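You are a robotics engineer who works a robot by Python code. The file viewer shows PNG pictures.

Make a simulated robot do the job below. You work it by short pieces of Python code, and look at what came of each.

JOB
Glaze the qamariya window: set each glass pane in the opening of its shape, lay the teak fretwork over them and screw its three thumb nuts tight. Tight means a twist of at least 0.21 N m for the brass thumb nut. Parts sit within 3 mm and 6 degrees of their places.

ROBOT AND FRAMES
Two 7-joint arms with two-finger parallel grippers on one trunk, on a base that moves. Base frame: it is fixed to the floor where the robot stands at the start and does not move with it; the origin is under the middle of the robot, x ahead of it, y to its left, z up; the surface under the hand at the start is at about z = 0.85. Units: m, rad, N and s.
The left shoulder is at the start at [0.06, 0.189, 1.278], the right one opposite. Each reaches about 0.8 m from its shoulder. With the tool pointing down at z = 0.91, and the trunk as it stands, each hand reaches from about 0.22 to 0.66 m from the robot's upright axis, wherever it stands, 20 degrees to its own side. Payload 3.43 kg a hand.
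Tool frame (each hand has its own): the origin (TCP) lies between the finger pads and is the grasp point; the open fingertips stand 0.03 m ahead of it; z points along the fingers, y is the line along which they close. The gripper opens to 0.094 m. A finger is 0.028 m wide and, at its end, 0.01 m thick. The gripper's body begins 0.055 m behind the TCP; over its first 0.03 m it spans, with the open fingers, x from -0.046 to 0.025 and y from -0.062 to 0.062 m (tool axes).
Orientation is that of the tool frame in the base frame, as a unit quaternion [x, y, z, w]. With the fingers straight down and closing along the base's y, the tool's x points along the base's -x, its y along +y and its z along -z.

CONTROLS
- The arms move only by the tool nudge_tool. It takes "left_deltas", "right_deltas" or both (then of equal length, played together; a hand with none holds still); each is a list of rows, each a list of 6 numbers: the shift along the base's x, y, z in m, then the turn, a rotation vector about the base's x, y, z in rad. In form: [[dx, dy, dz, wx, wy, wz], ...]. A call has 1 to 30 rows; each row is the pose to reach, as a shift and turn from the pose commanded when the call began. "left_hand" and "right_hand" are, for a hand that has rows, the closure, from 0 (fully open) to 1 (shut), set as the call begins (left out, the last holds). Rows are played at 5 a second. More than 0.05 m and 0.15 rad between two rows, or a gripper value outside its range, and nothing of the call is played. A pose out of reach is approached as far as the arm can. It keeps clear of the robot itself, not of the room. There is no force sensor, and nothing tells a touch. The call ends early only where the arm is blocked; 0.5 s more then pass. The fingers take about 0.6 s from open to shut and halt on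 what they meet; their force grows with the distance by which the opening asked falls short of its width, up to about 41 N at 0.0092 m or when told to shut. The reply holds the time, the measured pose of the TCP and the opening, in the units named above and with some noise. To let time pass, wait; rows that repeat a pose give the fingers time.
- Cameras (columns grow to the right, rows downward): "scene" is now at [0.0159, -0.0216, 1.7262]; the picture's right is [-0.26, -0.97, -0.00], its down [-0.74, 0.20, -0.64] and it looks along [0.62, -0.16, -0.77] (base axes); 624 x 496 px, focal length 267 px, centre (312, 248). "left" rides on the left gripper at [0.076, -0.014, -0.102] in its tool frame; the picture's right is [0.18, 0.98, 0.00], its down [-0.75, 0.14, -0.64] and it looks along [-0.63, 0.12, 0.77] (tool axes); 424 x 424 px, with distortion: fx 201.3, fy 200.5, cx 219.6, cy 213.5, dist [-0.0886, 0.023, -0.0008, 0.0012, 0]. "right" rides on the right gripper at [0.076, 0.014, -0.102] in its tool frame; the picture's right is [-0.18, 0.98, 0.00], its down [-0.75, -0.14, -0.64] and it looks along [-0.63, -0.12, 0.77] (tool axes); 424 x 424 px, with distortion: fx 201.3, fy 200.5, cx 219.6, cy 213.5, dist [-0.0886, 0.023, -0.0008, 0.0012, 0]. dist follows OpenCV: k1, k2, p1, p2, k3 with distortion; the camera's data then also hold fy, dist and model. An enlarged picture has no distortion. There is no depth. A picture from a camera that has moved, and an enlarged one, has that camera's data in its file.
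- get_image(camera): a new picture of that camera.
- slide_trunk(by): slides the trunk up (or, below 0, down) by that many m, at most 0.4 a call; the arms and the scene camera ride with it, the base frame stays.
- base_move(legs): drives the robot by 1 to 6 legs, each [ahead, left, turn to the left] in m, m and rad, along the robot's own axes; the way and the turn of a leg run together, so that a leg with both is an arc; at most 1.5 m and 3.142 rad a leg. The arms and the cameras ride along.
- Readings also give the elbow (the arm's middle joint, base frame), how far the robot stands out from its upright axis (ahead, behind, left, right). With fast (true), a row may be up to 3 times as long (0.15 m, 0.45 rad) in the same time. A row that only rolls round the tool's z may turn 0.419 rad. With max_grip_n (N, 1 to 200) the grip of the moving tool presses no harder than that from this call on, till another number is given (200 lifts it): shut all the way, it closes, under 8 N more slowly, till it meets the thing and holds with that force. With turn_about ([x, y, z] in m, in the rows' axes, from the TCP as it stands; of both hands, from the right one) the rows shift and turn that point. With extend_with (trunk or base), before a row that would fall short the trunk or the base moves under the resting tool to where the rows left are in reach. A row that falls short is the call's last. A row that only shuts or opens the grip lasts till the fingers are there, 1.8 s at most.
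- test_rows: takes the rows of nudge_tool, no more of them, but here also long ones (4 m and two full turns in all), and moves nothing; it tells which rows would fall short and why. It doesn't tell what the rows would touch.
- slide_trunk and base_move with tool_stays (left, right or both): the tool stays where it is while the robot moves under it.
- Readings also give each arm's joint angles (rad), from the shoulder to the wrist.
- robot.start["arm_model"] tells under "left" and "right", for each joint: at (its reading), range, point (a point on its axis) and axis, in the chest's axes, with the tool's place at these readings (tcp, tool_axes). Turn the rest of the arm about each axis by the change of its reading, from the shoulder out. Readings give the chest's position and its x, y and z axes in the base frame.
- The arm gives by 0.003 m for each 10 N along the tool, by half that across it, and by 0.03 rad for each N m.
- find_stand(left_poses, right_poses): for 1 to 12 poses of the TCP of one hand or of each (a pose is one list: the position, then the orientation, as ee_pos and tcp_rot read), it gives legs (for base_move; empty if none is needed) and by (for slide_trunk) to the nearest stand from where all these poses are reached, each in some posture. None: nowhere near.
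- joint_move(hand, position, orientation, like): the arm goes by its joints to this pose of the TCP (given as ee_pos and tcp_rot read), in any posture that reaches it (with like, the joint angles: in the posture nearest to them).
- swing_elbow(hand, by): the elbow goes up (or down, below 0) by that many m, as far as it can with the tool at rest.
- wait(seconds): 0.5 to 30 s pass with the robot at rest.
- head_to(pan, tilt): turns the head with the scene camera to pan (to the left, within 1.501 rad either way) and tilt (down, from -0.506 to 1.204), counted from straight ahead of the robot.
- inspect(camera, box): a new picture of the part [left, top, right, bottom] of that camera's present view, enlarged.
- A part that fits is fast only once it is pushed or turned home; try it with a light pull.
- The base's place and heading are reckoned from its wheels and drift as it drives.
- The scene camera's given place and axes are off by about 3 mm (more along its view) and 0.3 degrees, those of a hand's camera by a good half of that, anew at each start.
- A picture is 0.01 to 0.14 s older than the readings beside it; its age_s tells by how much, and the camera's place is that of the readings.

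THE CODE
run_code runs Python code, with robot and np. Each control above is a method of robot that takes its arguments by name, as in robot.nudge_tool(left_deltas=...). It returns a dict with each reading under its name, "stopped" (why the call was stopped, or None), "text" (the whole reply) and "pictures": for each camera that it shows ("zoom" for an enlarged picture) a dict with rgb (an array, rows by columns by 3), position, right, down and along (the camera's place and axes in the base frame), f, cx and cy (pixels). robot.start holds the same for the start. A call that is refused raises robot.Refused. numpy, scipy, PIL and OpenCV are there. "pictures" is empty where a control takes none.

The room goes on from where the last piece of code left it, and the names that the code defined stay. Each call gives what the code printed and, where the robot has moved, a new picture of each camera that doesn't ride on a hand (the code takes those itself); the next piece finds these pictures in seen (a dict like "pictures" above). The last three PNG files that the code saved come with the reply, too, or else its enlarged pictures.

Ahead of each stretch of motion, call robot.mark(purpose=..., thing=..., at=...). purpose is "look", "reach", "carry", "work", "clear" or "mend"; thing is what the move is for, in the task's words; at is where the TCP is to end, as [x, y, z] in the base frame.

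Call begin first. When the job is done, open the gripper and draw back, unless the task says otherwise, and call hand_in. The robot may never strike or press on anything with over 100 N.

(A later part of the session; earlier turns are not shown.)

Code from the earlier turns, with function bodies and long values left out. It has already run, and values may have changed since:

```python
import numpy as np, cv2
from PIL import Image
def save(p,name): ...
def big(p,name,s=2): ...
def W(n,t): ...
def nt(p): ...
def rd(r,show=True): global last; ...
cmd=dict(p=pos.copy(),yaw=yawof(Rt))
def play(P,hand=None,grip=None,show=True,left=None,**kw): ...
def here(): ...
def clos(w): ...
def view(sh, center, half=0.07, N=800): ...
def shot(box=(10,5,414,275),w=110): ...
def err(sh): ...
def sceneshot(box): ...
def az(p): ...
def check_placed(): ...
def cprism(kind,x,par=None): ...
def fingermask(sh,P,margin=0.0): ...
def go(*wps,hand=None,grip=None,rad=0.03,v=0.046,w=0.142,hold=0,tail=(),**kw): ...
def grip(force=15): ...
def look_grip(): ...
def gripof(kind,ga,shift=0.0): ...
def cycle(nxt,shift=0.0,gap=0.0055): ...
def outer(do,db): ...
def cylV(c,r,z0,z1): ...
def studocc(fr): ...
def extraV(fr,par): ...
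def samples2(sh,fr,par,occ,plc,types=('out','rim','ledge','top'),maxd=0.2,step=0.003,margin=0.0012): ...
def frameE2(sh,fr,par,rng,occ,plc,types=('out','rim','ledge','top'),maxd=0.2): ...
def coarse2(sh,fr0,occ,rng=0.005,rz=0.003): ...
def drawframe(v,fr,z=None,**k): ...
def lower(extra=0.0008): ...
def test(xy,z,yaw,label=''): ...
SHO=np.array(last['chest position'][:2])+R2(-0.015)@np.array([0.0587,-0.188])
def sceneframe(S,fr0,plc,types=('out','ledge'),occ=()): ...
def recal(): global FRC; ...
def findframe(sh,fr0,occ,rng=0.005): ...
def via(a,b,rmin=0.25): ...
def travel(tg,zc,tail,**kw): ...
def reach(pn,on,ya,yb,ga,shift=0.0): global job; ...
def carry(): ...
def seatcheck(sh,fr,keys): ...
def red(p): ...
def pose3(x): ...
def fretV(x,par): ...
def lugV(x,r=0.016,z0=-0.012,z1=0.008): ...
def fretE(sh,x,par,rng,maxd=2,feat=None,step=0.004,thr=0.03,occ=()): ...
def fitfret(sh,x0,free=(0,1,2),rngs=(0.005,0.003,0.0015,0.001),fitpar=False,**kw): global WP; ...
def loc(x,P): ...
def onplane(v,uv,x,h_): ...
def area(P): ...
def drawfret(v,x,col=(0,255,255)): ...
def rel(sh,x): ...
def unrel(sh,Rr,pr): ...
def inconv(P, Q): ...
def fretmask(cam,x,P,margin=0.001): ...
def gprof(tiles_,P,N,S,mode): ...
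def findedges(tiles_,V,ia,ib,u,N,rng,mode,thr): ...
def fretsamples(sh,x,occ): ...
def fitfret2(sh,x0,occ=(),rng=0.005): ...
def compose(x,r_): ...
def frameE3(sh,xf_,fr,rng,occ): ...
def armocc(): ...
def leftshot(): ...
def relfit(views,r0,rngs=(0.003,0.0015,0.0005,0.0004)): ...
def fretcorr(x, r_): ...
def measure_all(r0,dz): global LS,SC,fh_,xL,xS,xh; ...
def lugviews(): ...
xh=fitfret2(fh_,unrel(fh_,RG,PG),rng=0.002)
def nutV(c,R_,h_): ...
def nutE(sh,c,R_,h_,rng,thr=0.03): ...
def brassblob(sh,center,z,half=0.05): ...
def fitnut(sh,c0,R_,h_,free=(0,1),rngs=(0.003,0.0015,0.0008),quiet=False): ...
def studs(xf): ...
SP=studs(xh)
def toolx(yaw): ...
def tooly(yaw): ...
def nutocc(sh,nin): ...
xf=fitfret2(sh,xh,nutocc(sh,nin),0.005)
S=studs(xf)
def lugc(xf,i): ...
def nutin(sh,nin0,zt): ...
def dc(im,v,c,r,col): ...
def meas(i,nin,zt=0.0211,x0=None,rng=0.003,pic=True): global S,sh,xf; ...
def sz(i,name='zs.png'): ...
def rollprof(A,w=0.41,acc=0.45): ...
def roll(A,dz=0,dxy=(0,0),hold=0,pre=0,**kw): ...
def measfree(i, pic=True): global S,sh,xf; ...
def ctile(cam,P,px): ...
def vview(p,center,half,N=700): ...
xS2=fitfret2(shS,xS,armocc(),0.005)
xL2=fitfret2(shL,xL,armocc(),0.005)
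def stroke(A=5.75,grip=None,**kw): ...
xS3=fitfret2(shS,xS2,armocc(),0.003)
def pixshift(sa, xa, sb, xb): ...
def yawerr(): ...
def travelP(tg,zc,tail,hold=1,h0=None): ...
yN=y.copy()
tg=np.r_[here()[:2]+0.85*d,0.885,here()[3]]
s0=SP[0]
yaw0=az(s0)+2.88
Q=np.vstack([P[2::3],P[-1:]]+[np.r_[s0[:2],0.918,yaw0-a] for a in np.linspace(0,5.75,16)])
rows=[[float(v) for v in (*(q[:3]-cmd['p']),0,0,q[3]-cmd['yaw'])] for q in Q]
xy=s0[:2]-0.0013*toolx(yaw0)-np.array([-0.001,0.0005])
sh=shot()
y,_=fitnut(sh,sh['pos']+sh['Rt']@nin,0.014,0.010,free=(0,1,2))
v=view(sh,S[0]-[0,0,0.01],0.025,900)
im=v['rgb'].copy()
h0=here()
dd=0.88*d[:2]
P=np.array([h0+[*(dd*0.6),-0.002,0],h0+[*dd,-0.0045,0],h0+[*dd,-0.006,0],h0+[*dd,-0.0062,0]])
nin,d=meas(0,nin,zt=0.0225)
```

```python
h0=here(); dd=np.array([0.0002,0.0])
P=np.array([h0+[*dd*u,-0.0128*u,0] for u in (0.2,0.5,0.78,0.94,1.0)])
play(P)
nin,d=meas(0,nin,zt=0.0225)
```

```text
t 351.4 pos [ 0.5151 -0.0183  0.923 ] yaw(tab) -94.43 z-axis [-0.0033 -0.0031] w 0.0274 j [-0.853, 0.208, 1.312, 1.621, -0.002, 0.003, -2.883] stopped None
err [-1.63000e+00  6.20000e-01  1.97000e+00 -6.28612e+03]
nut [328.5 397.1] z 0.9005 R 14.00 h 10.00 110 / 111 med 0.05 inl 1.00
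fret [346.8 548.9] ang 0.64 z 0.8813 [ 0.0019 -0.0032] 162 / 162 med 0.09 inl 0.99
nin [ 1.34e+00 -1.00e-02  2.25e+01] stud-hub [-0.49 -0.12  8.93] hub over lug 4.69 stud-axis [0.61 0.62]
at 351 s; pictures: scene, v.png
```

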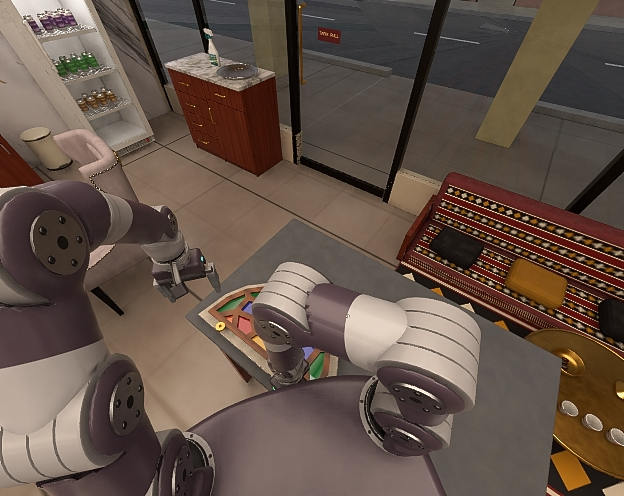

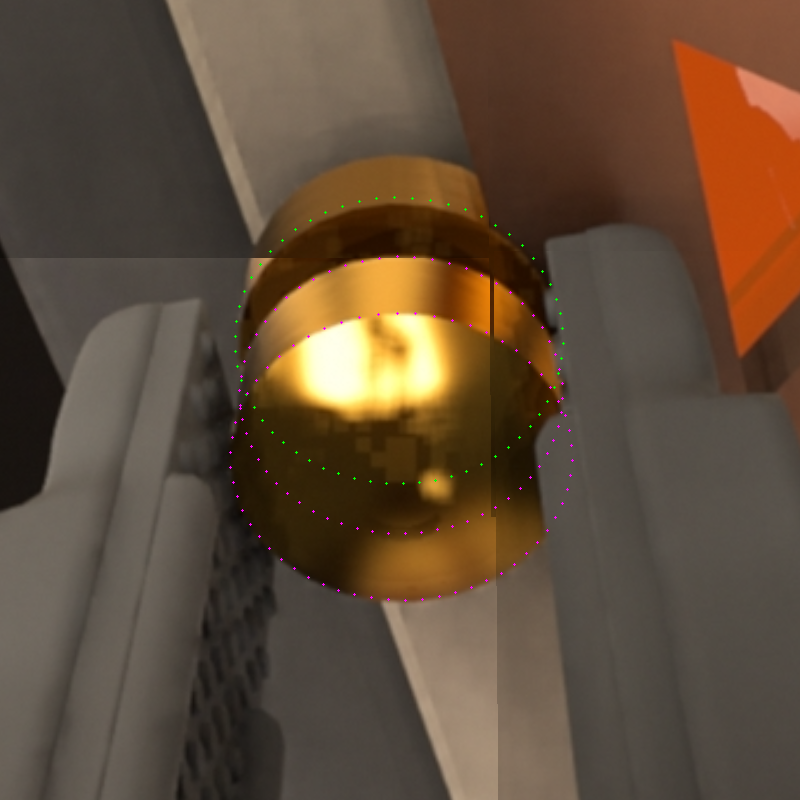

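```python
robot.mark(purpose='work',thing='second brass thumb nut',at=[float(s0[0]),float(s0[1]),0.92])
u=rollprof(5.76); P=here()+np.c_[np.full(len(u),0.0005),np.full(len(u),0.0005),np.zeros(len(u)),-5.76*u]
r=play(P); print(r["right joints allow a turn about the tool's z of"])
y=measfree(0); print('yawerr',yawerr())
```

```text
t 354.9 pos [ 0.5154 -0.0169  0.9213] yaw(tab) -65.00 z-axis [ 0.0004 -0.0045] w 0.0274 j [-0.853, 0.215, 1.33, 1.6, 1.595, -0.003, 1.29] stopped None
[2.967, -6.283]
fret [347.7 550.1] ang 0.36 z 0.8814 [-0.0023 -0.0018] 133 / 142 med 0.05 inl 0.99
err [ -0.72   0.55   0.99 -10.  ] | nut-stud [0.67 0.53] hub over lug 4.44 (on axis 3.18) 105 108 in tool [ 1.59  0.1  21.2 ] stud-axis [0.16 0.87]
yawerr -5.86046885831683
at 355 s; pictures: scene, v.png
```

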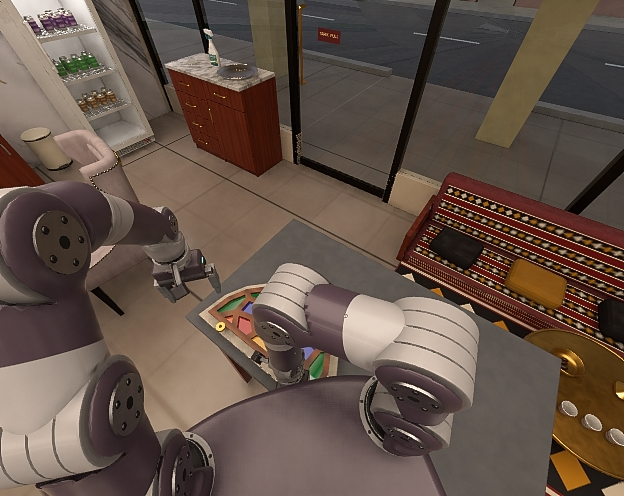

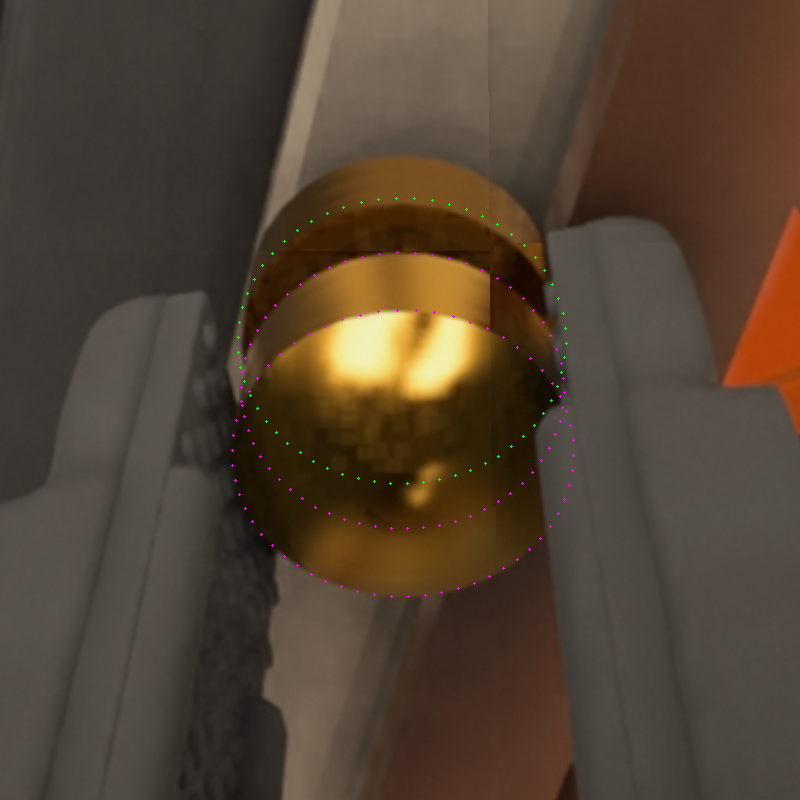

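```python
print(robot.test_rows(right_deltas=[[0,0,0,0,0,-float(a)] for a in np.linspace(0.3,2.85,8)])['text'][:300])
r=roll(-2.85); print(r["right joints allow a turn about the tool's z of"]); TURN=5.76+2.85
y=measfree(0); print('yawerr',yawerr())
```

```text
every row is in reach
t 357.0 pos [ 0.5152 -0.0166  0.9213] yaw(tab) 131.78 z-axis [0. 0.] w 0.0274 j [-0.852, 0.202, 1.351, 1.587, 2.883, -0.002, 2.848] stopped None
[0.0, -6.283]
fret [348.6 549.4] ang 0.21 z 0.8791 [-0.0014 -0.0008] 262 / 273 med 0.06 inl 0.99
err [-5.50000e-01  1.02000e+00 -1.48000e+00  6.27226e+03] | nut-stud [ 0.03 -0.57] hub over lug 3.89 (on axis 3.10) 102 107 in tool [ 1.2   0.05 21.55] stud-axis [-0.31 -0.6 ]
yawerr -4.1790789538816036
at 357 s; pictures: scene, v.png
```

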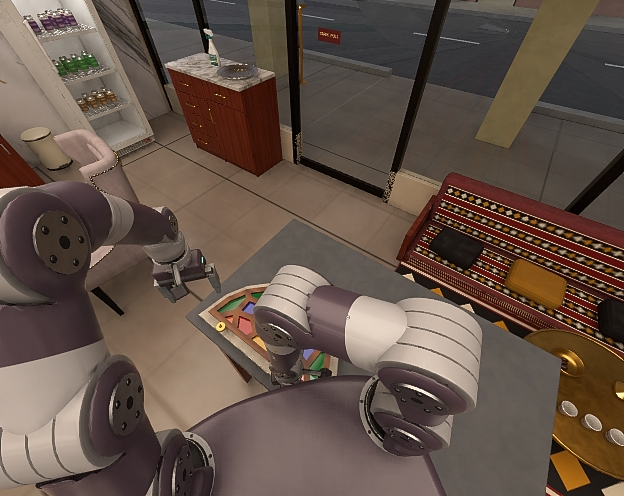

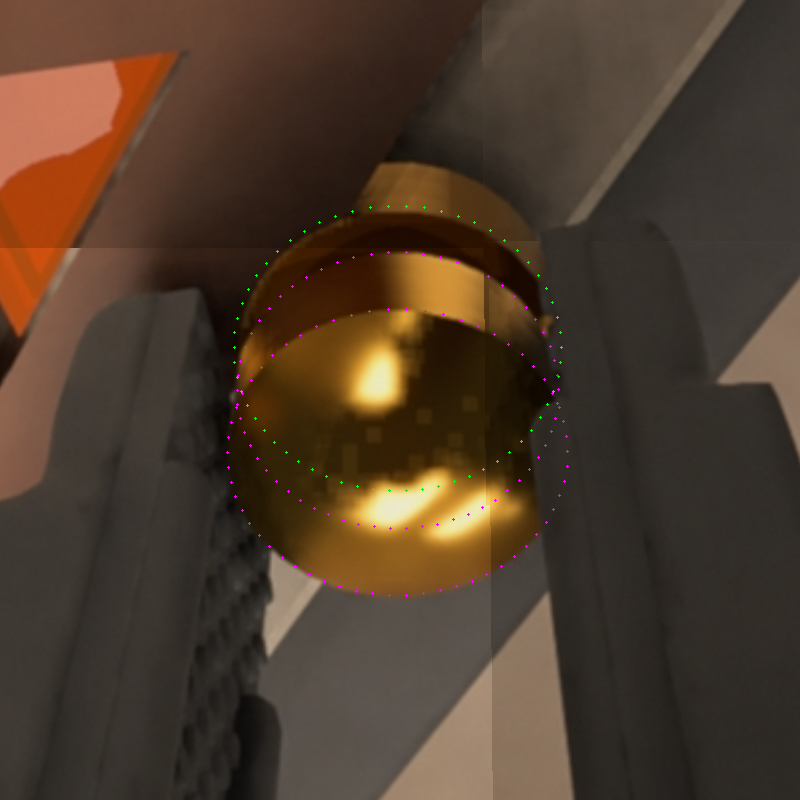

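```python
for A in (8.5,9.0,11.2):
    print(A,robot.test_rows(right_deltas=[[0,0,0,0,0,float(a)] for a in A*rollprof(A)])['text'][:400], len(rollprof(A)))
```

```text
Traceback (most recent call last):
  File "code116", line 2, in <module>
    print(A,robot.test_rows(right_deltas=[[0,0,0,0,0,float(a)] for a in A*rollprof(A)])['text'][:400], len(rollprof(A)))
            ~~~~~~~~~~~~~~~^^^^^^^^^^^^^^^^^^^^^^^^^^^^^^^^^^^^^^^^^^^^^^^^^^^^^^^^^^^^
Refused: 7.298913043478262 is not a number from -6.98132 to 6.98132
at 357 s; pictures: none, as the robot has not moved
```

```python
roll(6.9,pre=1,hand=clos(0.037),show=True); print(last["right joints allow a turn about the tool's z of"])
r=roll(-5.9,pre=1,hand=1.0,grip=24); print(r["right joints allow a turn about the tool's z of"]); TURN+=5.9
y=measfree(0); print('yawerr',yawerr())
```

```text
t 361.9 pos [ 0.5149 -0.0165  0.9209] yaw(tab) 167.49 z-axis [ 0.0006 -0.0028] w 0.037 j [-0.855, 0.347, 1.147, 1.735, 0.014, -0.086, -1.185] stopped None
[6.283, -4.538]
t 366.6 pos [ 0.5167 -0.0179  0.9197] yaw(tab) 189.51 z-axis [0.0026 0.0011] w 0.0271 j [-0.852, 0.194, 1.34, 1.606, 1.698, 0.0, 3.03] stopped None
[1.047, -6.283]
fret [348.8 549.8] ang 0.40 z 0.8810 [-0.0025 -0.0045] 211 / 212 med 0.09 inl 0.94
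err [ 3.60000e-01 -1.80000e-01 -1.36000e+00  6.27688e+03] | nut-stud [ 0.7  -0.39] hub over lug 2.98 (on axis 1.87) 97 104 in tool [2.200e-01 1.000e-02 2.105e+01] stud-axis [-0.54  0.22]
yawerr -2.8307685509736547
at 367 s; pictures: scene, v.png
```

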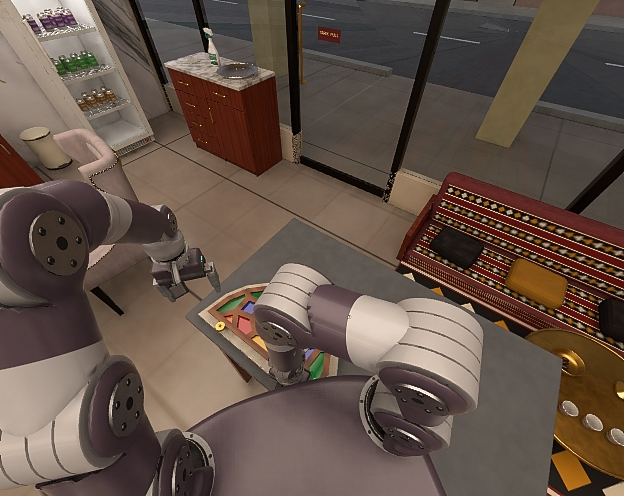

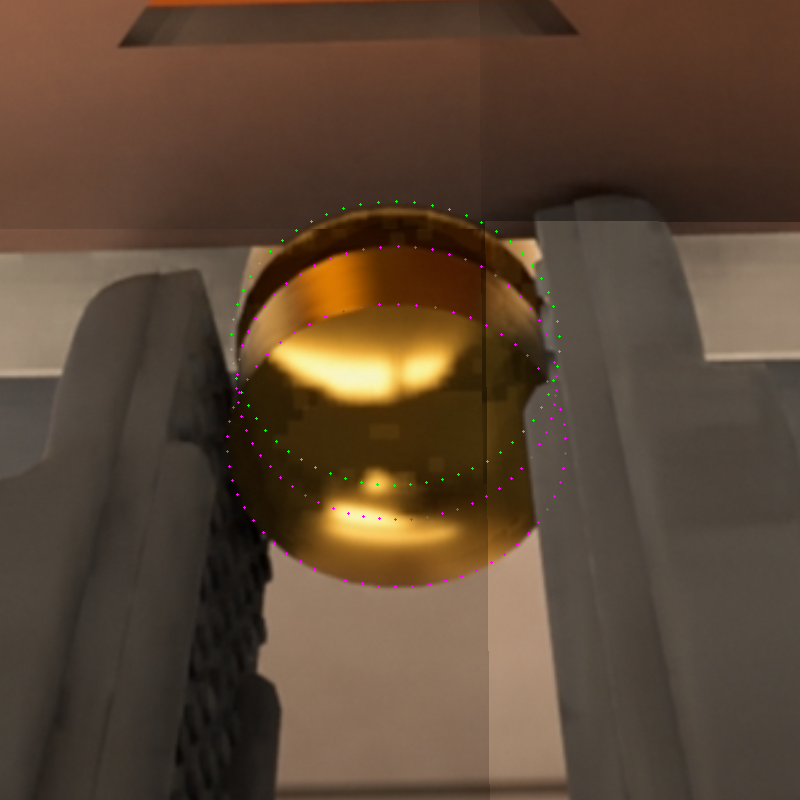

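```python
roll(6.9,pre=1,hand=clos(0.037),show=True)
r=roll(-5.9,pre=1,hand=1.0,grip=24); print(r["right joints allow a turn about the tool's z of"]); TURN+=5.9
y=measfree(0); print('yawerr',yawerr(),TURN)
```

```text
t 371.5 pos [ 0.5169 -0.0161  0.92  ] yaw(tab) 224.87 z-axis [0. 0.] w 0.0368 j [-0.855, 0.382, 1.101, 1.763, -0.002, -0.105, -2.175] stopped None
t 376.4 pos [ 0.5164 -0.0182  0.9193] yaw(tab) -113.42 z-axis [-0.0079 -0.001 ] w 0.0265 j [-0.85, 0.202, 1.342, 1.597, 0.693, 0.005, 3.033] stopped None
[2.094, -6.283]
fret [348.2 547.9] ang 0.40 z 0.8804 [ 0.0005 -0.0042] 161 / 164 med 0.08 inl 0.99
err [-2.09 -0.73 -2.61 -6.36] | nut-stud [0.99 0.16] hub over lug 2.08 (on axis 0.55) 99 101 in tool [1.190e+00 2.000e-02 2.154e+01] stud-axis [0.18 0.11]
yawerr -2.8753444162389497 20.41
at 376 s; pictures: scene, v.png
```

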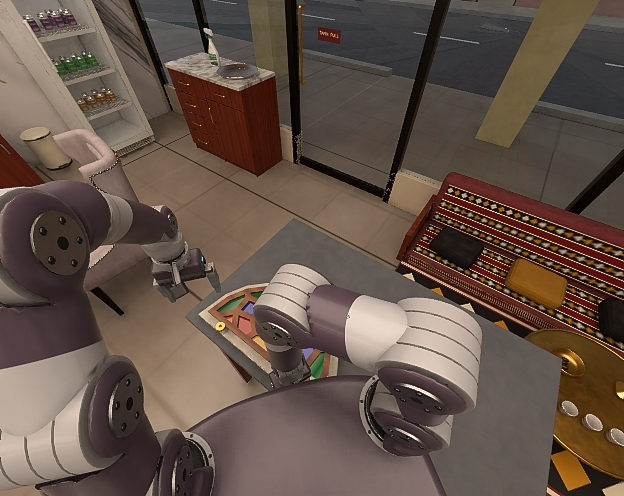

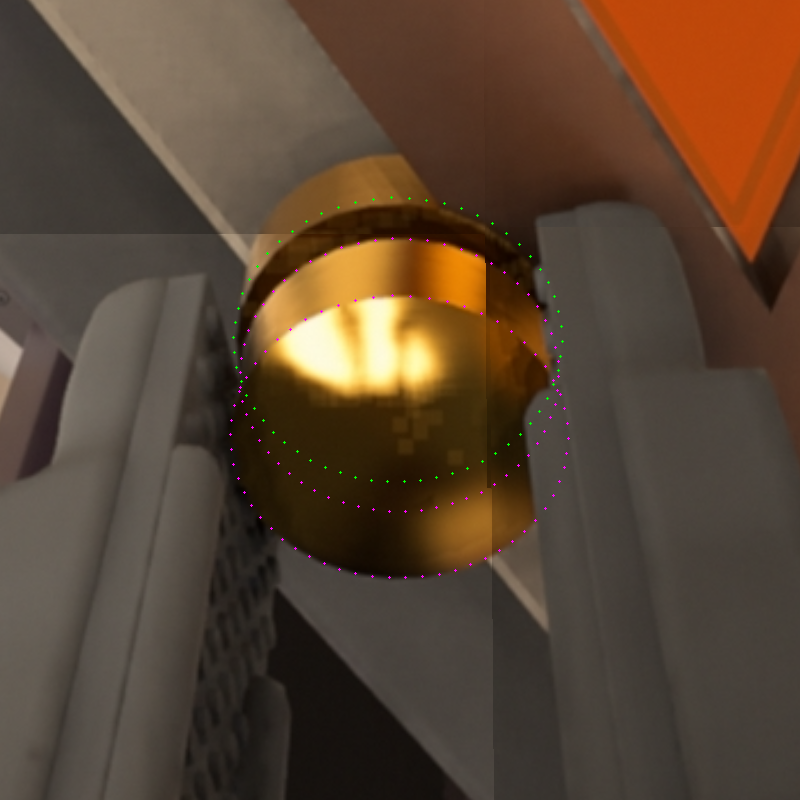

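```python
roll(6.58,pre=1,hand=clos(0.037),show=True); j0=list(last['right_joint angles'])
r=roll(-5.75,pre=1,hand=1.0,grip=32); print(r["right joints allow a turn about the tool's z of"]); TURN+=5.75
j1=list(last['right_joint angles']); y=measfree(0); print('yawerr',yawerr(),TURN,np.array(j1)-j0)
shS=sceneshot([190,270,345,400]); xS5=fitfret2(shS,xS2,armocc()+[cylV(np.array([0.46,-0.09]),0.12,1.2,1.45)],0.003); print(xS5-xS3)
```

```text
t 380.8 pos [ 0.5158 -0.0177  0.9217] yaw(tab) -96.10 z-axis [-0.0033 -0.003 ] w 0.0375 j [-0.852, 0.208, 1.318, 1.618, -2.306, 0.0, -0.553] stopped None
t 385.0 pos [ 0.5162 -0.0156  0.9194] yaw(tab) -65.57 z-axis [-0.0045 -0.0003] w 0.0272 j [-0.85, 0.206, 1.33, 1.604, 0.754, 0.005, 2.136] stopped None
[2.967, -6.283]
fret [348.8 549.5] ang -0.13 z 0.8796 [ 0.001  -0.0007] 129 / 135 med 0.04 inl 1.00
err [-0.25  1.92 -2.18 -2.08] | nut-stud [0.69 0.54] hub over lug 1.36 (on axis 0.08) 105 107 in tool [-0.27  0.1  22.99] stud-axis [-0.72 -0.82]
yawerr 10.731495392476182 26.16 [ 2.000e-03 -2.000e-03  1.200e-02 -1.400e-02  3.060e+00  5.000e-03
  2.689e+00]
fret [342.6 550.9] ang 0.33 z 0.8784 [ 0.0032 -0.0007] 111 / 112 med 0.06 inl 0.96
[ 0.00061079  0.00069618 -0.00202279 -0.0007645   0.00012141  0.00142314]
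at 385 s; pictures: scene, v.png
```

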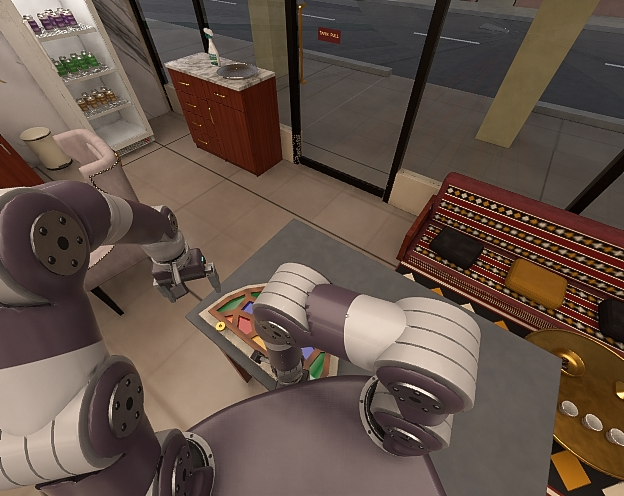

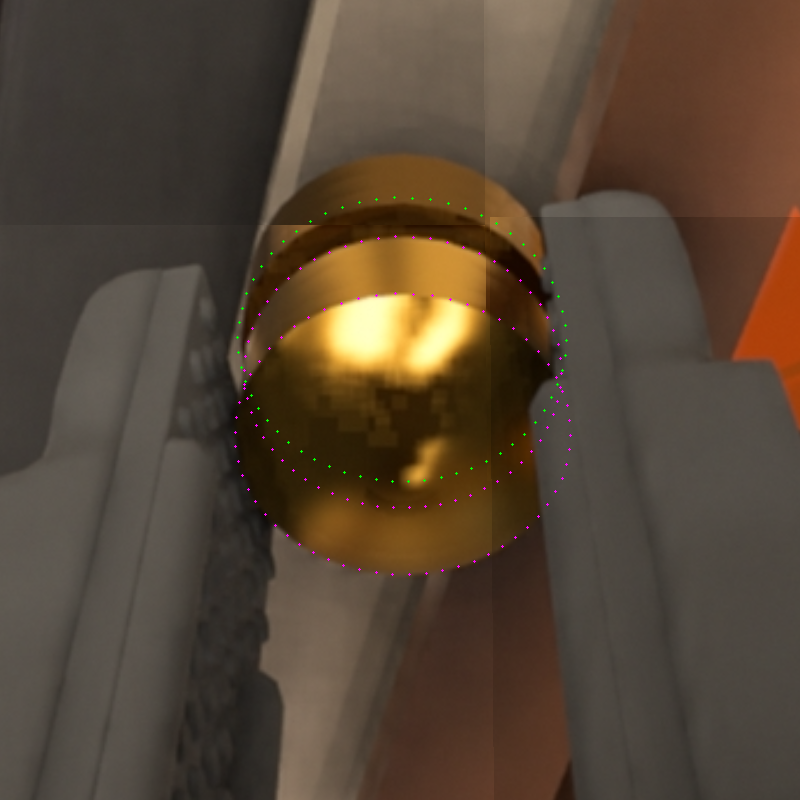

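```python
j0=list(last['right_joint angles']); e0=yawerr()
r=roll(-0.35,pre=1,hand=1.0,grip=200); TURN+=0.35
j1=list(last['right_joint angles']); y=measfree(0); print('yawerr',e0,yawerr(),np.array(j1)-j0)
shL=leftshot(); xL5=fitfret2(shL,xL2,armocc(),0.003); print(xL5-xL2)
n1=np.array(W(0.840,0.076))[:2]
ps=ctile('scene',np.r_[n1,0.86],60); im=ps['rgb'].copy(); dc(im,ps,np.r_[n1,0.861],0.014,(0,255,0)); Image.fromarray(im).save('zs.png')
```

```text
t 386.0 pos [ 0.5162 -0.016   0.9196] yaw(tab) -84.50 z-axis [-0.0019 -0.0007] w 0.0266 j [-0.852, 0.204, 1.332, 1.606, 0.934, 0.002, 2.293] stopped None
fret [347.6 548.1] ang 0.35 z 0.8835 [ 0.0025 -0.0035] 152 / 154 med 0.05 inl 0.99
err [-1.44  0.34  1.22 12.11] | nut-stud [0.85 0.29] hub over lug 0.86 (on axis -0.48) 102 106 in tool [ 0.03  0.03 23.52] stud-axis [-0.8 -0.3]
yawerr 10.731495392476182 16.458488902007502 [-0.002 -0.002  0.002  0.002  0.18  -0.003  0.157]
fret [349.2 547.4] ang 0.58 z 0.8813 [ 0.0006 -0.0018] 667 / 714 med 0.10 inl 0.91
[-0.00074523  0.00072706 -0.00371122 -0.00038248  0.00108717  0.00249936]
at 386 s; pictures: scene, v.png, zs.png
```

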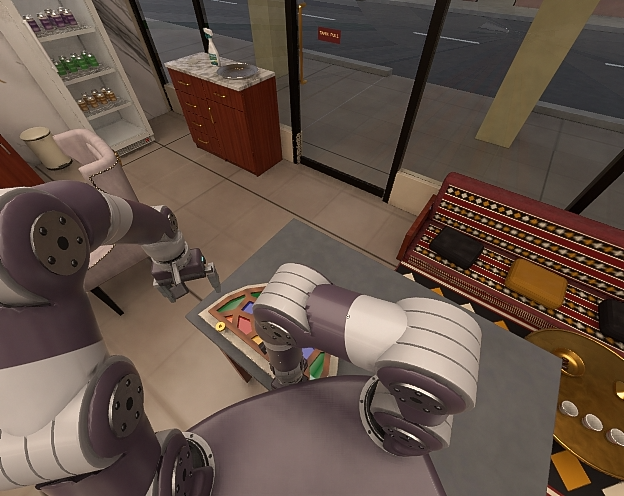

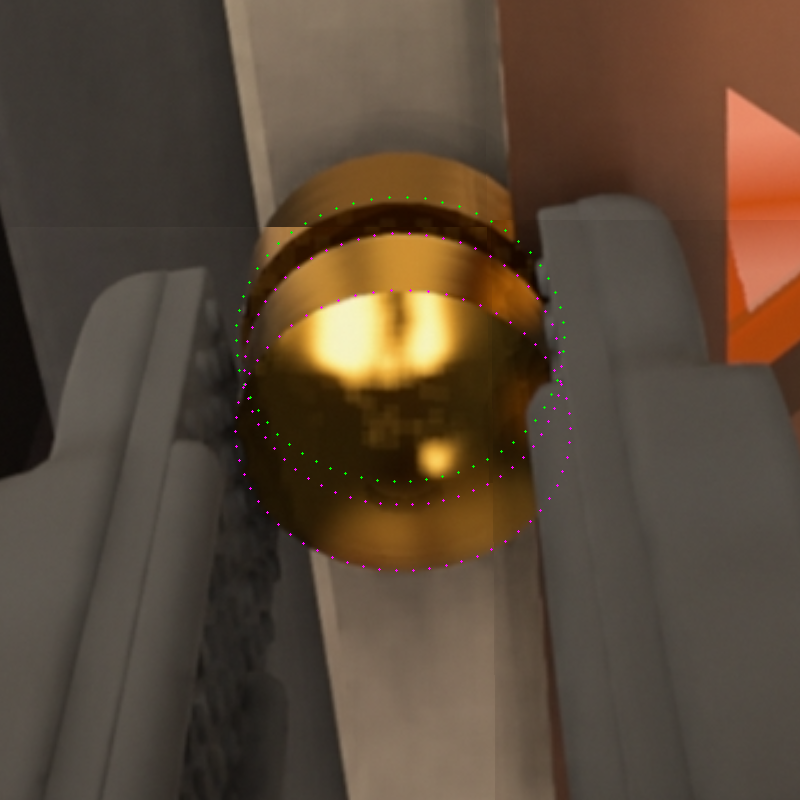

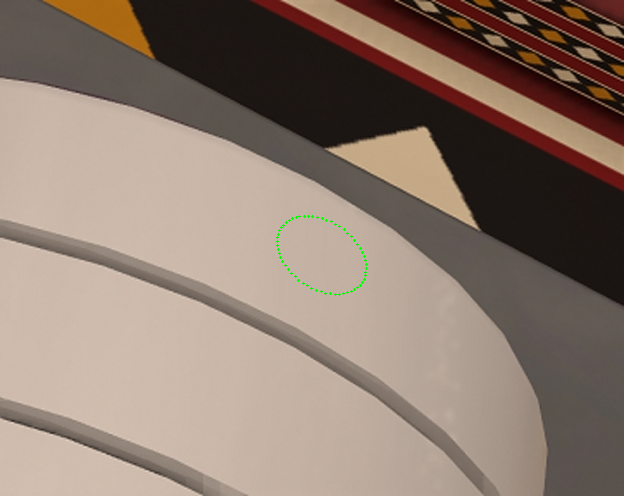

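```python
tg=np.r_[n1-[-0.001,0.0005],0.918,1.2]
P=travelP(tg,0.975,(0.008,0.002)); print(len(P),here()); print(np.round(np.c_[P-here(),np.linalg.norm(P[:,:2]-SHO,axis=1)],3))
def leftrows(n,d,m=14):
    u=np.clip(np.arange(1,n+1)/m,0,1); u=u*u*(3-2*u); return [[float(d[0]*a),float(d[1]*a),float(d[2]*a),0,0,0] for a in u]
Q=P[:30]
rows=[[float(v) for v in (*(q[:3]-cmd['p']),0,0,q[3]-cmd['yaw'])] for q in Q]
print(robot.test_rows(right_deltas=rows,left_deltas=leftrows(len(Q),(-0.10,0.27,0)))['text'][:600])
```

```text
32 [ 0.51623532 -0.01802312  0.921      -2.40761125]
[[ 0.000e+00  0.000e+00  1.400e-02  0.000e+00  2.250e-01]
 [ 7.000e-03 -3.000e-03  4.500e-02  4.800e-02  2.280e-01]
 [ 2.600e-02 -1.100e-02  5.300e-02  1.890e-01  2.360e-01]
 [ 4.600e-02 -2.000e-02  5.400e-02  3.310e-01  2.460e-01]
 [ 6.500e-02 -3.000e-02  5.400e-02  4.720e-01  2.560e-01]
 [ 8.300e-02 -4.100e-02  5.400e-02  6.130e-01  2.660e-01]
 [ 1.010e-01 -5.600e-02  5.400e-02  7.540e-01  2.760e-01]
 [ 1.180e-01 -7.300e-02  5.400e-02  8.960e-01  2.850e-01]
 [ 1.350e-01 -9.000e-02  5.400e-02  1.037e+00  2.960e-01]
 [ 1.500e-01 -1.100e-01  5.400e-02  1.178e+00  3.060e-01]
 [ 1.630e-01 -1.320e-01  5.400e-02  1.319e+00  3.160e-01]
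 [ 1.740e-01 -1.560e-01  5.400e-02  1.461e+00  3.250e-01]
 [ 1.840e-01 -1.810e-01  5.400e-02  1.602e+00  3.350e-01]
 [ 1.930e-01 -2.070e-01  5.400e-02  1.743e+00  3.460e-01]
 [ 1.980e-01 -2.350e-01  5.400e-02  1.884e+00  3.560e-01]
 [ 2.000e-01 -2.650e-01  5.400e-02  2.025e+00  3.640e-01]
 [ 2.010e-01 -2.950e-01  5.400e-02  2.167e+00  3.740e-01]
 [ 2.010e-01 -3.250e-01  5.400e-02  2.308e+00  3.860e-01]
 [ 1.970e-01 -3.560e-01  5.400e-02  2.449e+00  3.960e-01]
 [ 1.880e-01 -3.880e-01  5.400e-02  2.590e+00  4.040e-01]
 [ 1.770e-01 -4.190e-01  5.400e-02  2.732e+00  4.140e-01]
 [ 1.660e-01 -4.510e-01  5.400e-02  2.873e+00  4.250e-01]
 [ 1.520e-01 -4.810e-01  5.400e-02  3.014e+00  4.360e-01]
 [ 1.320e-01 -5.100e-01  5.400e-02  3.155e+00  4.450e-01]
 [ 1.090e-01 -5.390e-01  5.400e-02  3.297e+00  4.530e-01]
 [ 8.600e-02 -5.670e-01  5.400e-02  3.438e+00  4.640e-01]
 [ 6.300e-02 -5.950e-01  4.600e-02  3.579e+00  4.780e-01]
 [ 5.800e-02 -6.010e-01  1.600e-02  3.608e+00  4.810e-01]
 [ 5.800e-02 -6.010e-01  5.000e-03  3.608e+00  4.810e-01]
 [ 5.800e-02 -6.010e-01 -1.000e-03  3.608e+00  4.810e-01]
 [ 5.800e-02 -6.010e-01 -3.000e-03  3.608e+00  4.810e-01]
 [ 5.800e-02 -6.010e-01 -3.000e-03  3.608e+00  4.810e-01]]
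every row is in reach
at 386 s; pictures: scene
```

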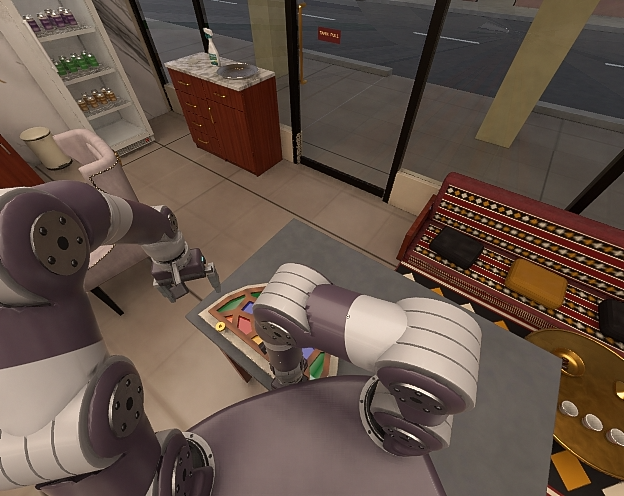

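```python
tg=np.r_[n1-[-0.001,0.0005],0.918,1.05]
P=travelP(tg,0.975,(0.007,0.0015),hold=0); print(len(P)); assert len(P)<=30
if len(P)<30: P=np.vstack([P,P[-1:]])
h0=here()
robot.mark(purpose='clear',thing='second brass thumb nut',at=[float(h0[0]),float(h0[1]),0.96])
play(h0[None],hand=clos(0.046),show=False)
robot.mark(purpose='reach',thing='third brass thumb nut',at=[float(n1[0]),float(n1[1]),0.884])
play(P,left=leftrows(len(P),(-0.10,0.27,0)))
print(last['left_ee_pos'])
sh=shot(); print(err(sh))
b,sc=brassblob(sh,n1,0.86); print(b,sc,nt(b))
y,_=fitnut(sh,np.r_[b,0.862],0.014,0.010,free=(0,1,2))
v=view(sh,y[:3],0.04,800); save(v,'v.png'); print((y[:3]-sh['pos'])@sh['Rt']*1000)
big(robot.get_image(camera='left')['pictures']['left'],'l.png',2)
```

```text
30
t 393.6 pos [ 0.5744 -0.6175  0.9163] yaw(tab) 111.92 z-axis [-0.0025 -0.0037] w 0.0464 j [1.1, 1.21, 0.075, 1.319, -0.005, 0.534, -2.155] stopped None
[0.6234, 0.4318, 1.1681]
[-0.00118766  0.00056621 -0.00047482 -0.00768786]
[ 0.57513075 -0.62521611] 0.9383555 [0.8463601 0.0731105]
nut [846.2  73.7] z 0.8620 R 14.00 h 10.00 153 / 153 med 0.05 inl 1.00
[ 4.22796506 -5.02444403 55.58519966]
at 394 s; pictures: scene, v.png, l.png
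```

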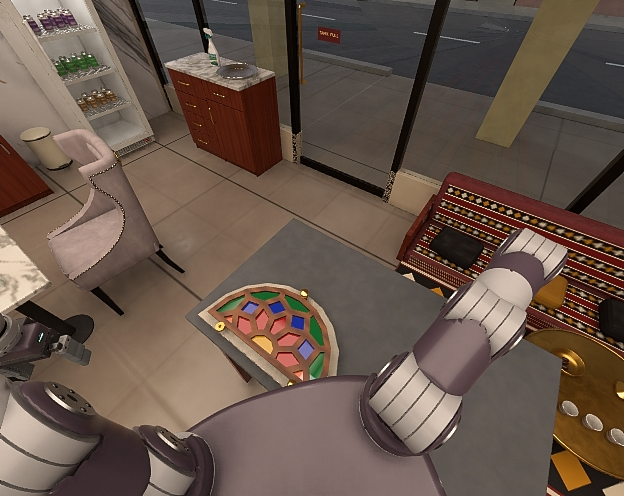

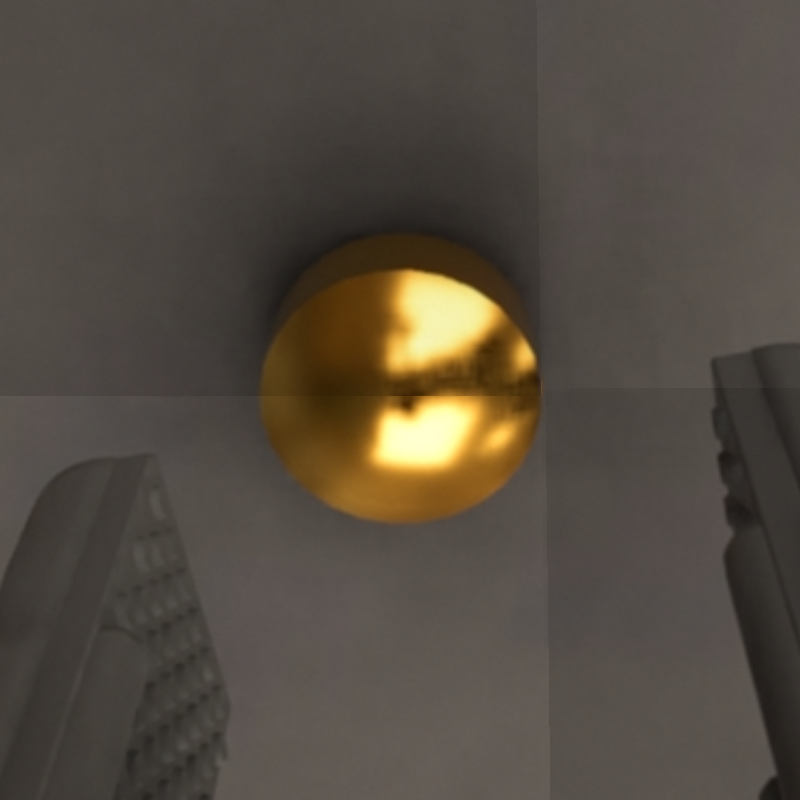

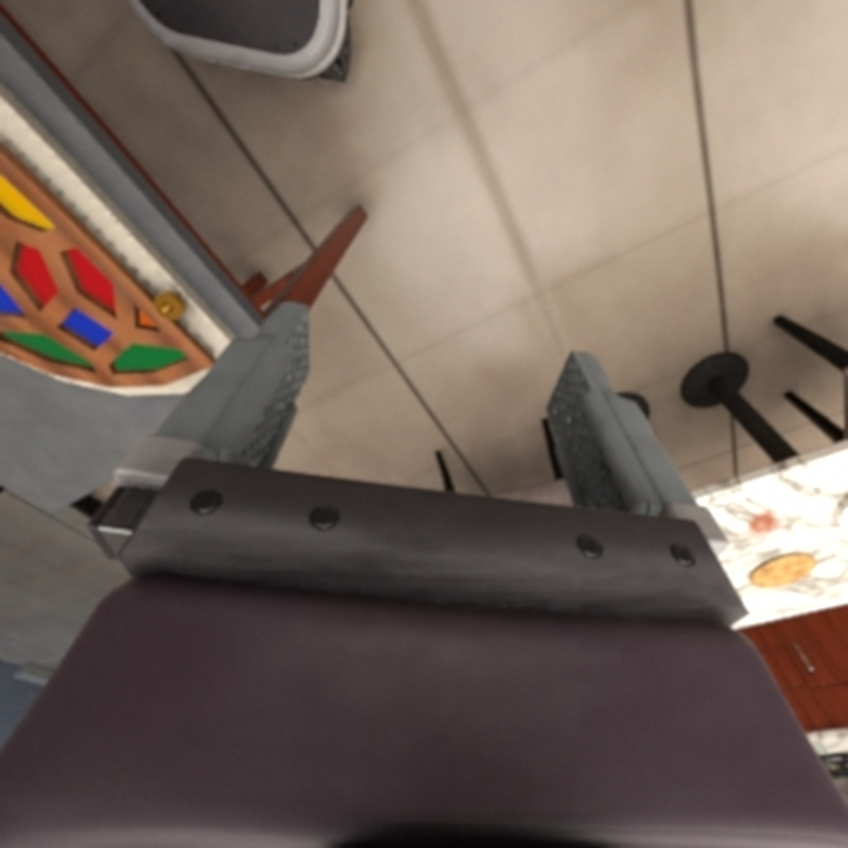

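```python
yN=y.copy(); d=yN[:2]-sh['pos'][:2]-0.0003*toolx(sh['yaw']); print(d*1000)
h0=here(); dd=0.95*d; dz=0.885-h0[2]
P=np.array([h0+[*(dd*a),dz*b,0] for a,b in ((0.6,0.2),(1,0.55),(1,0.83),(1,0.96),(1,1))])
play(P)
sh=shot(); y,_=fitnut(sh,yN[:3],0.014,0.010,free=(0,1,2)); nin=(y[:3]-sh['pos'])@sh['Rt']; print('in tool',nin*1000, err(sh))
v=view(sh,y[:3],0.04,800); save(v,'v.png')
```

```text
[ 2.32149347 -6.15535112]
t 394.8 pos [ 0.5779 -0.6235  0.8832] yaw(tab) 111.92 z-axis [-0.0035 -0.002 ] w 0.0464 j [1.1, 1.323, 0.065, 1.21, -0.005, 0.543, -2.155] stopped None
nut [846.5  73.4] z 0.8611 R 14.00 h 10.00 150 / 150 med 0.05 inl 1.00
in tool [ 0.48402689 -0.05200964 21.99879523] [-1.02688660e-03  7.68645439e-05 -1.88420675e-03 -7.89816669e-03]
at 395 s; pictures: scene, v.png
```

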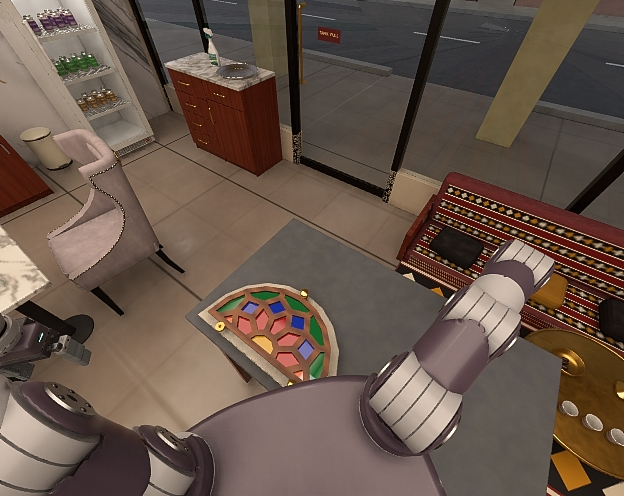

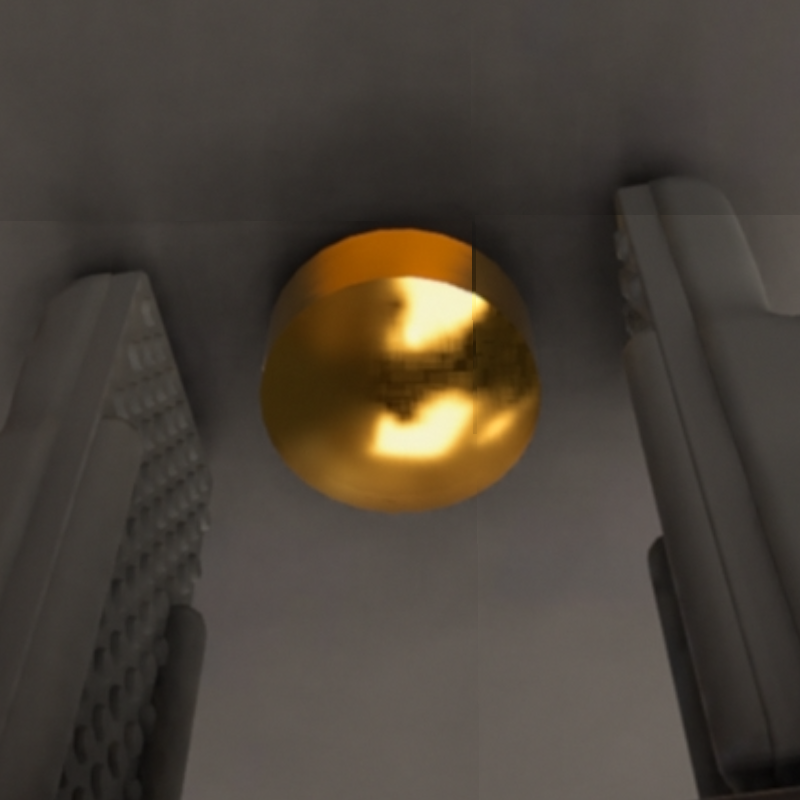

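```python
play(here()[None],hand=1.0,grip=18)
sh=shot(); y,_=fitnut(sh,y[:3],0.014,0.010,free=(0,1,2)); nin=(y[:3]-sh['pos'])@sh['Rt']; print('in tool',nin*1000, err(sh))
s1=SP[1]; yaw1=az(s1)+2.88
P=travelP(np.r_[s1[:2],0.940,yaw1],0.97,(0.008,0.002),hold=2); print(len(P),np.min(np.linalg.norm(P[:,:2]-SHO,axis=1)),np.linalg.norm(s1[:2]-SHO))
Q=np.vstack([P[2::3],P[-1:]]+[np.r_[s1[:2],0.918,yaw1-a] for a in np.linspace(0,5.75,16)])
rows=[[float(v) for v in (*(q[:3]-cmd['p']),0,0,q[3]-cmd['yaw'])] for q in Q]; print(len(rows))
print(robot.test_rows(right_deltas=rows)['text'][:800])
```

```text
t 396.3 pos [ 0.5776 -0.6234  0.8833] yaw(tab) 112.43 z-axis [0. 0.] w 0.0271 j [1.103, 1.325, 0.065, 1.208, 0.0, 0.545, -2.169] stopped None
nut [845.3  73.6] z 0.8630 R 14.00 h 10.00 105 / 105 med 0.04 inl 0.99
in tool [ 0.13818067  0.10462113 21.34792341] [-1.67306720e-03  7.16266241e-04 -6.94454400e-04  1.13959515e-05]
26 0.30073170128836263 0.5235000148108085
25
every row is in reach
at 396 s; pictures: scene, 2644_zoom.png, 2645_zoom.png, 2646_zoom.png
```

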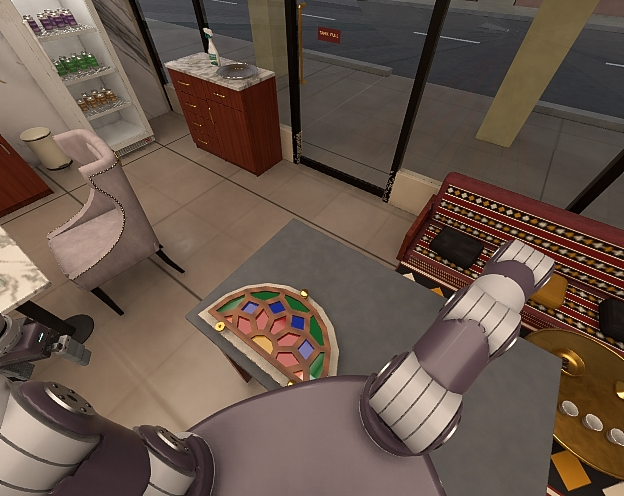

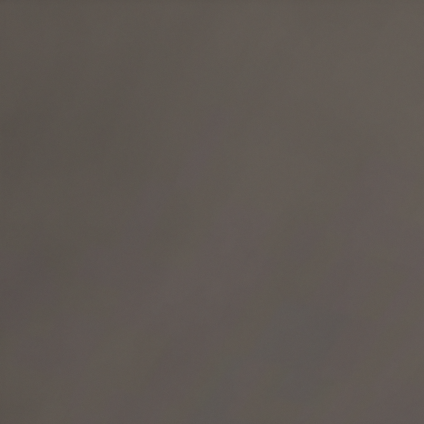

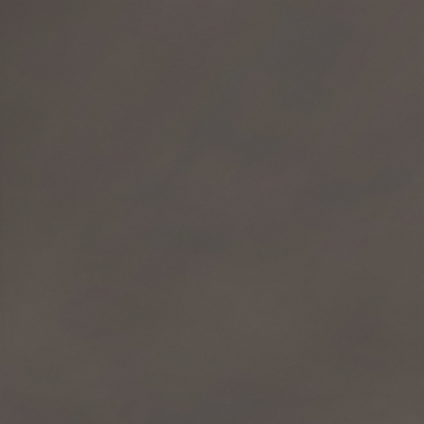

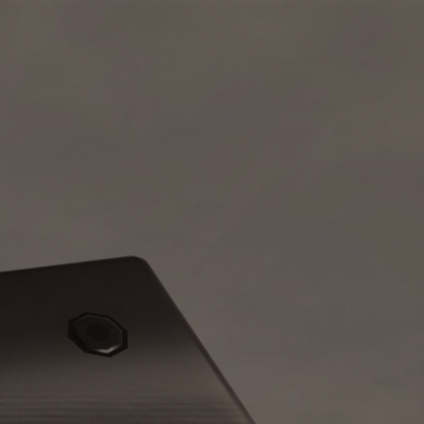

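```python
xy=s1[:2]+[0.001,0.001]
robot.mark(purpose='carry',thing='third brass thumb nut',at=[float(s1[0]),float(s1[1]),0.922])
play(travelP(np.r_[xy,0.941,yaw1],0.97,(0.008,0.002),hold=2))
sh=shot(); y,_=fitnut(sh,sh['pos']+sh['Rt']@nin,0.014,0.010,free=(0,1,2)); nin=(y[:3]-sh['pos'])@sh['Rt']; print('in tool',nin*1000)
ZT=nin[2]+0.0005
nin,d=meas(1,nin,zt=ZT,x0=xh,rng=0.005)
big(sh['full'],'r.png',2)
v=view(sh,S[1]-[0,0,0.01],0.025,900); im=v['rgb'].copy()
dc(im,v,lugc(xf,1),0.015,(0,255,0)); dc(im,v,lugc(xf,1),0.005,(0,255,0))
for dz in (0.014,0.019): dc(im,v,S[1]-[0,0,dz],0.003,(0,255,255))
Image.fromarray(im).save('v2.png'); zs=sz(1)
```

```text
t 402.2 pos [0.7532 0.171  0.9409] yaw(tab) -100.13 z-axis [-0.0015 -0.0024] w 0.0271 j [-0.756, 1.316, -0.028, 1.103, -0.002, 0.75, -2.882] stopped None
nut [326.  698.1] z 0.9184 R 14.00 h 10.00 104 / 104 med 0.05 inl 0.96
in tool [-2.96082534e-01  1.27985473e-02  2.21426569e+01]
err [-0.00000e+00 -8.00000e-01 -4.30000e-01 -6.28526e+03]
nut [325.9 697.8] z 0.9179 R 14.00 h 10.00 105 / 105 med 0.08 inl 0.97
fret [348.9 544.3] ang 0.61 z 0.8792 [-0.0003 -0.0045] 207 / 207 med 0.05 inl 0.99
nin [-0.58 -0.06 22.64] stud-hub [-0.73 -2.99 -9.02] hub over lug 23.27 stud-axis [-1.28 -3.21]
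at 402 s; pictures: scene, r.png, v2.png, zs.png
```

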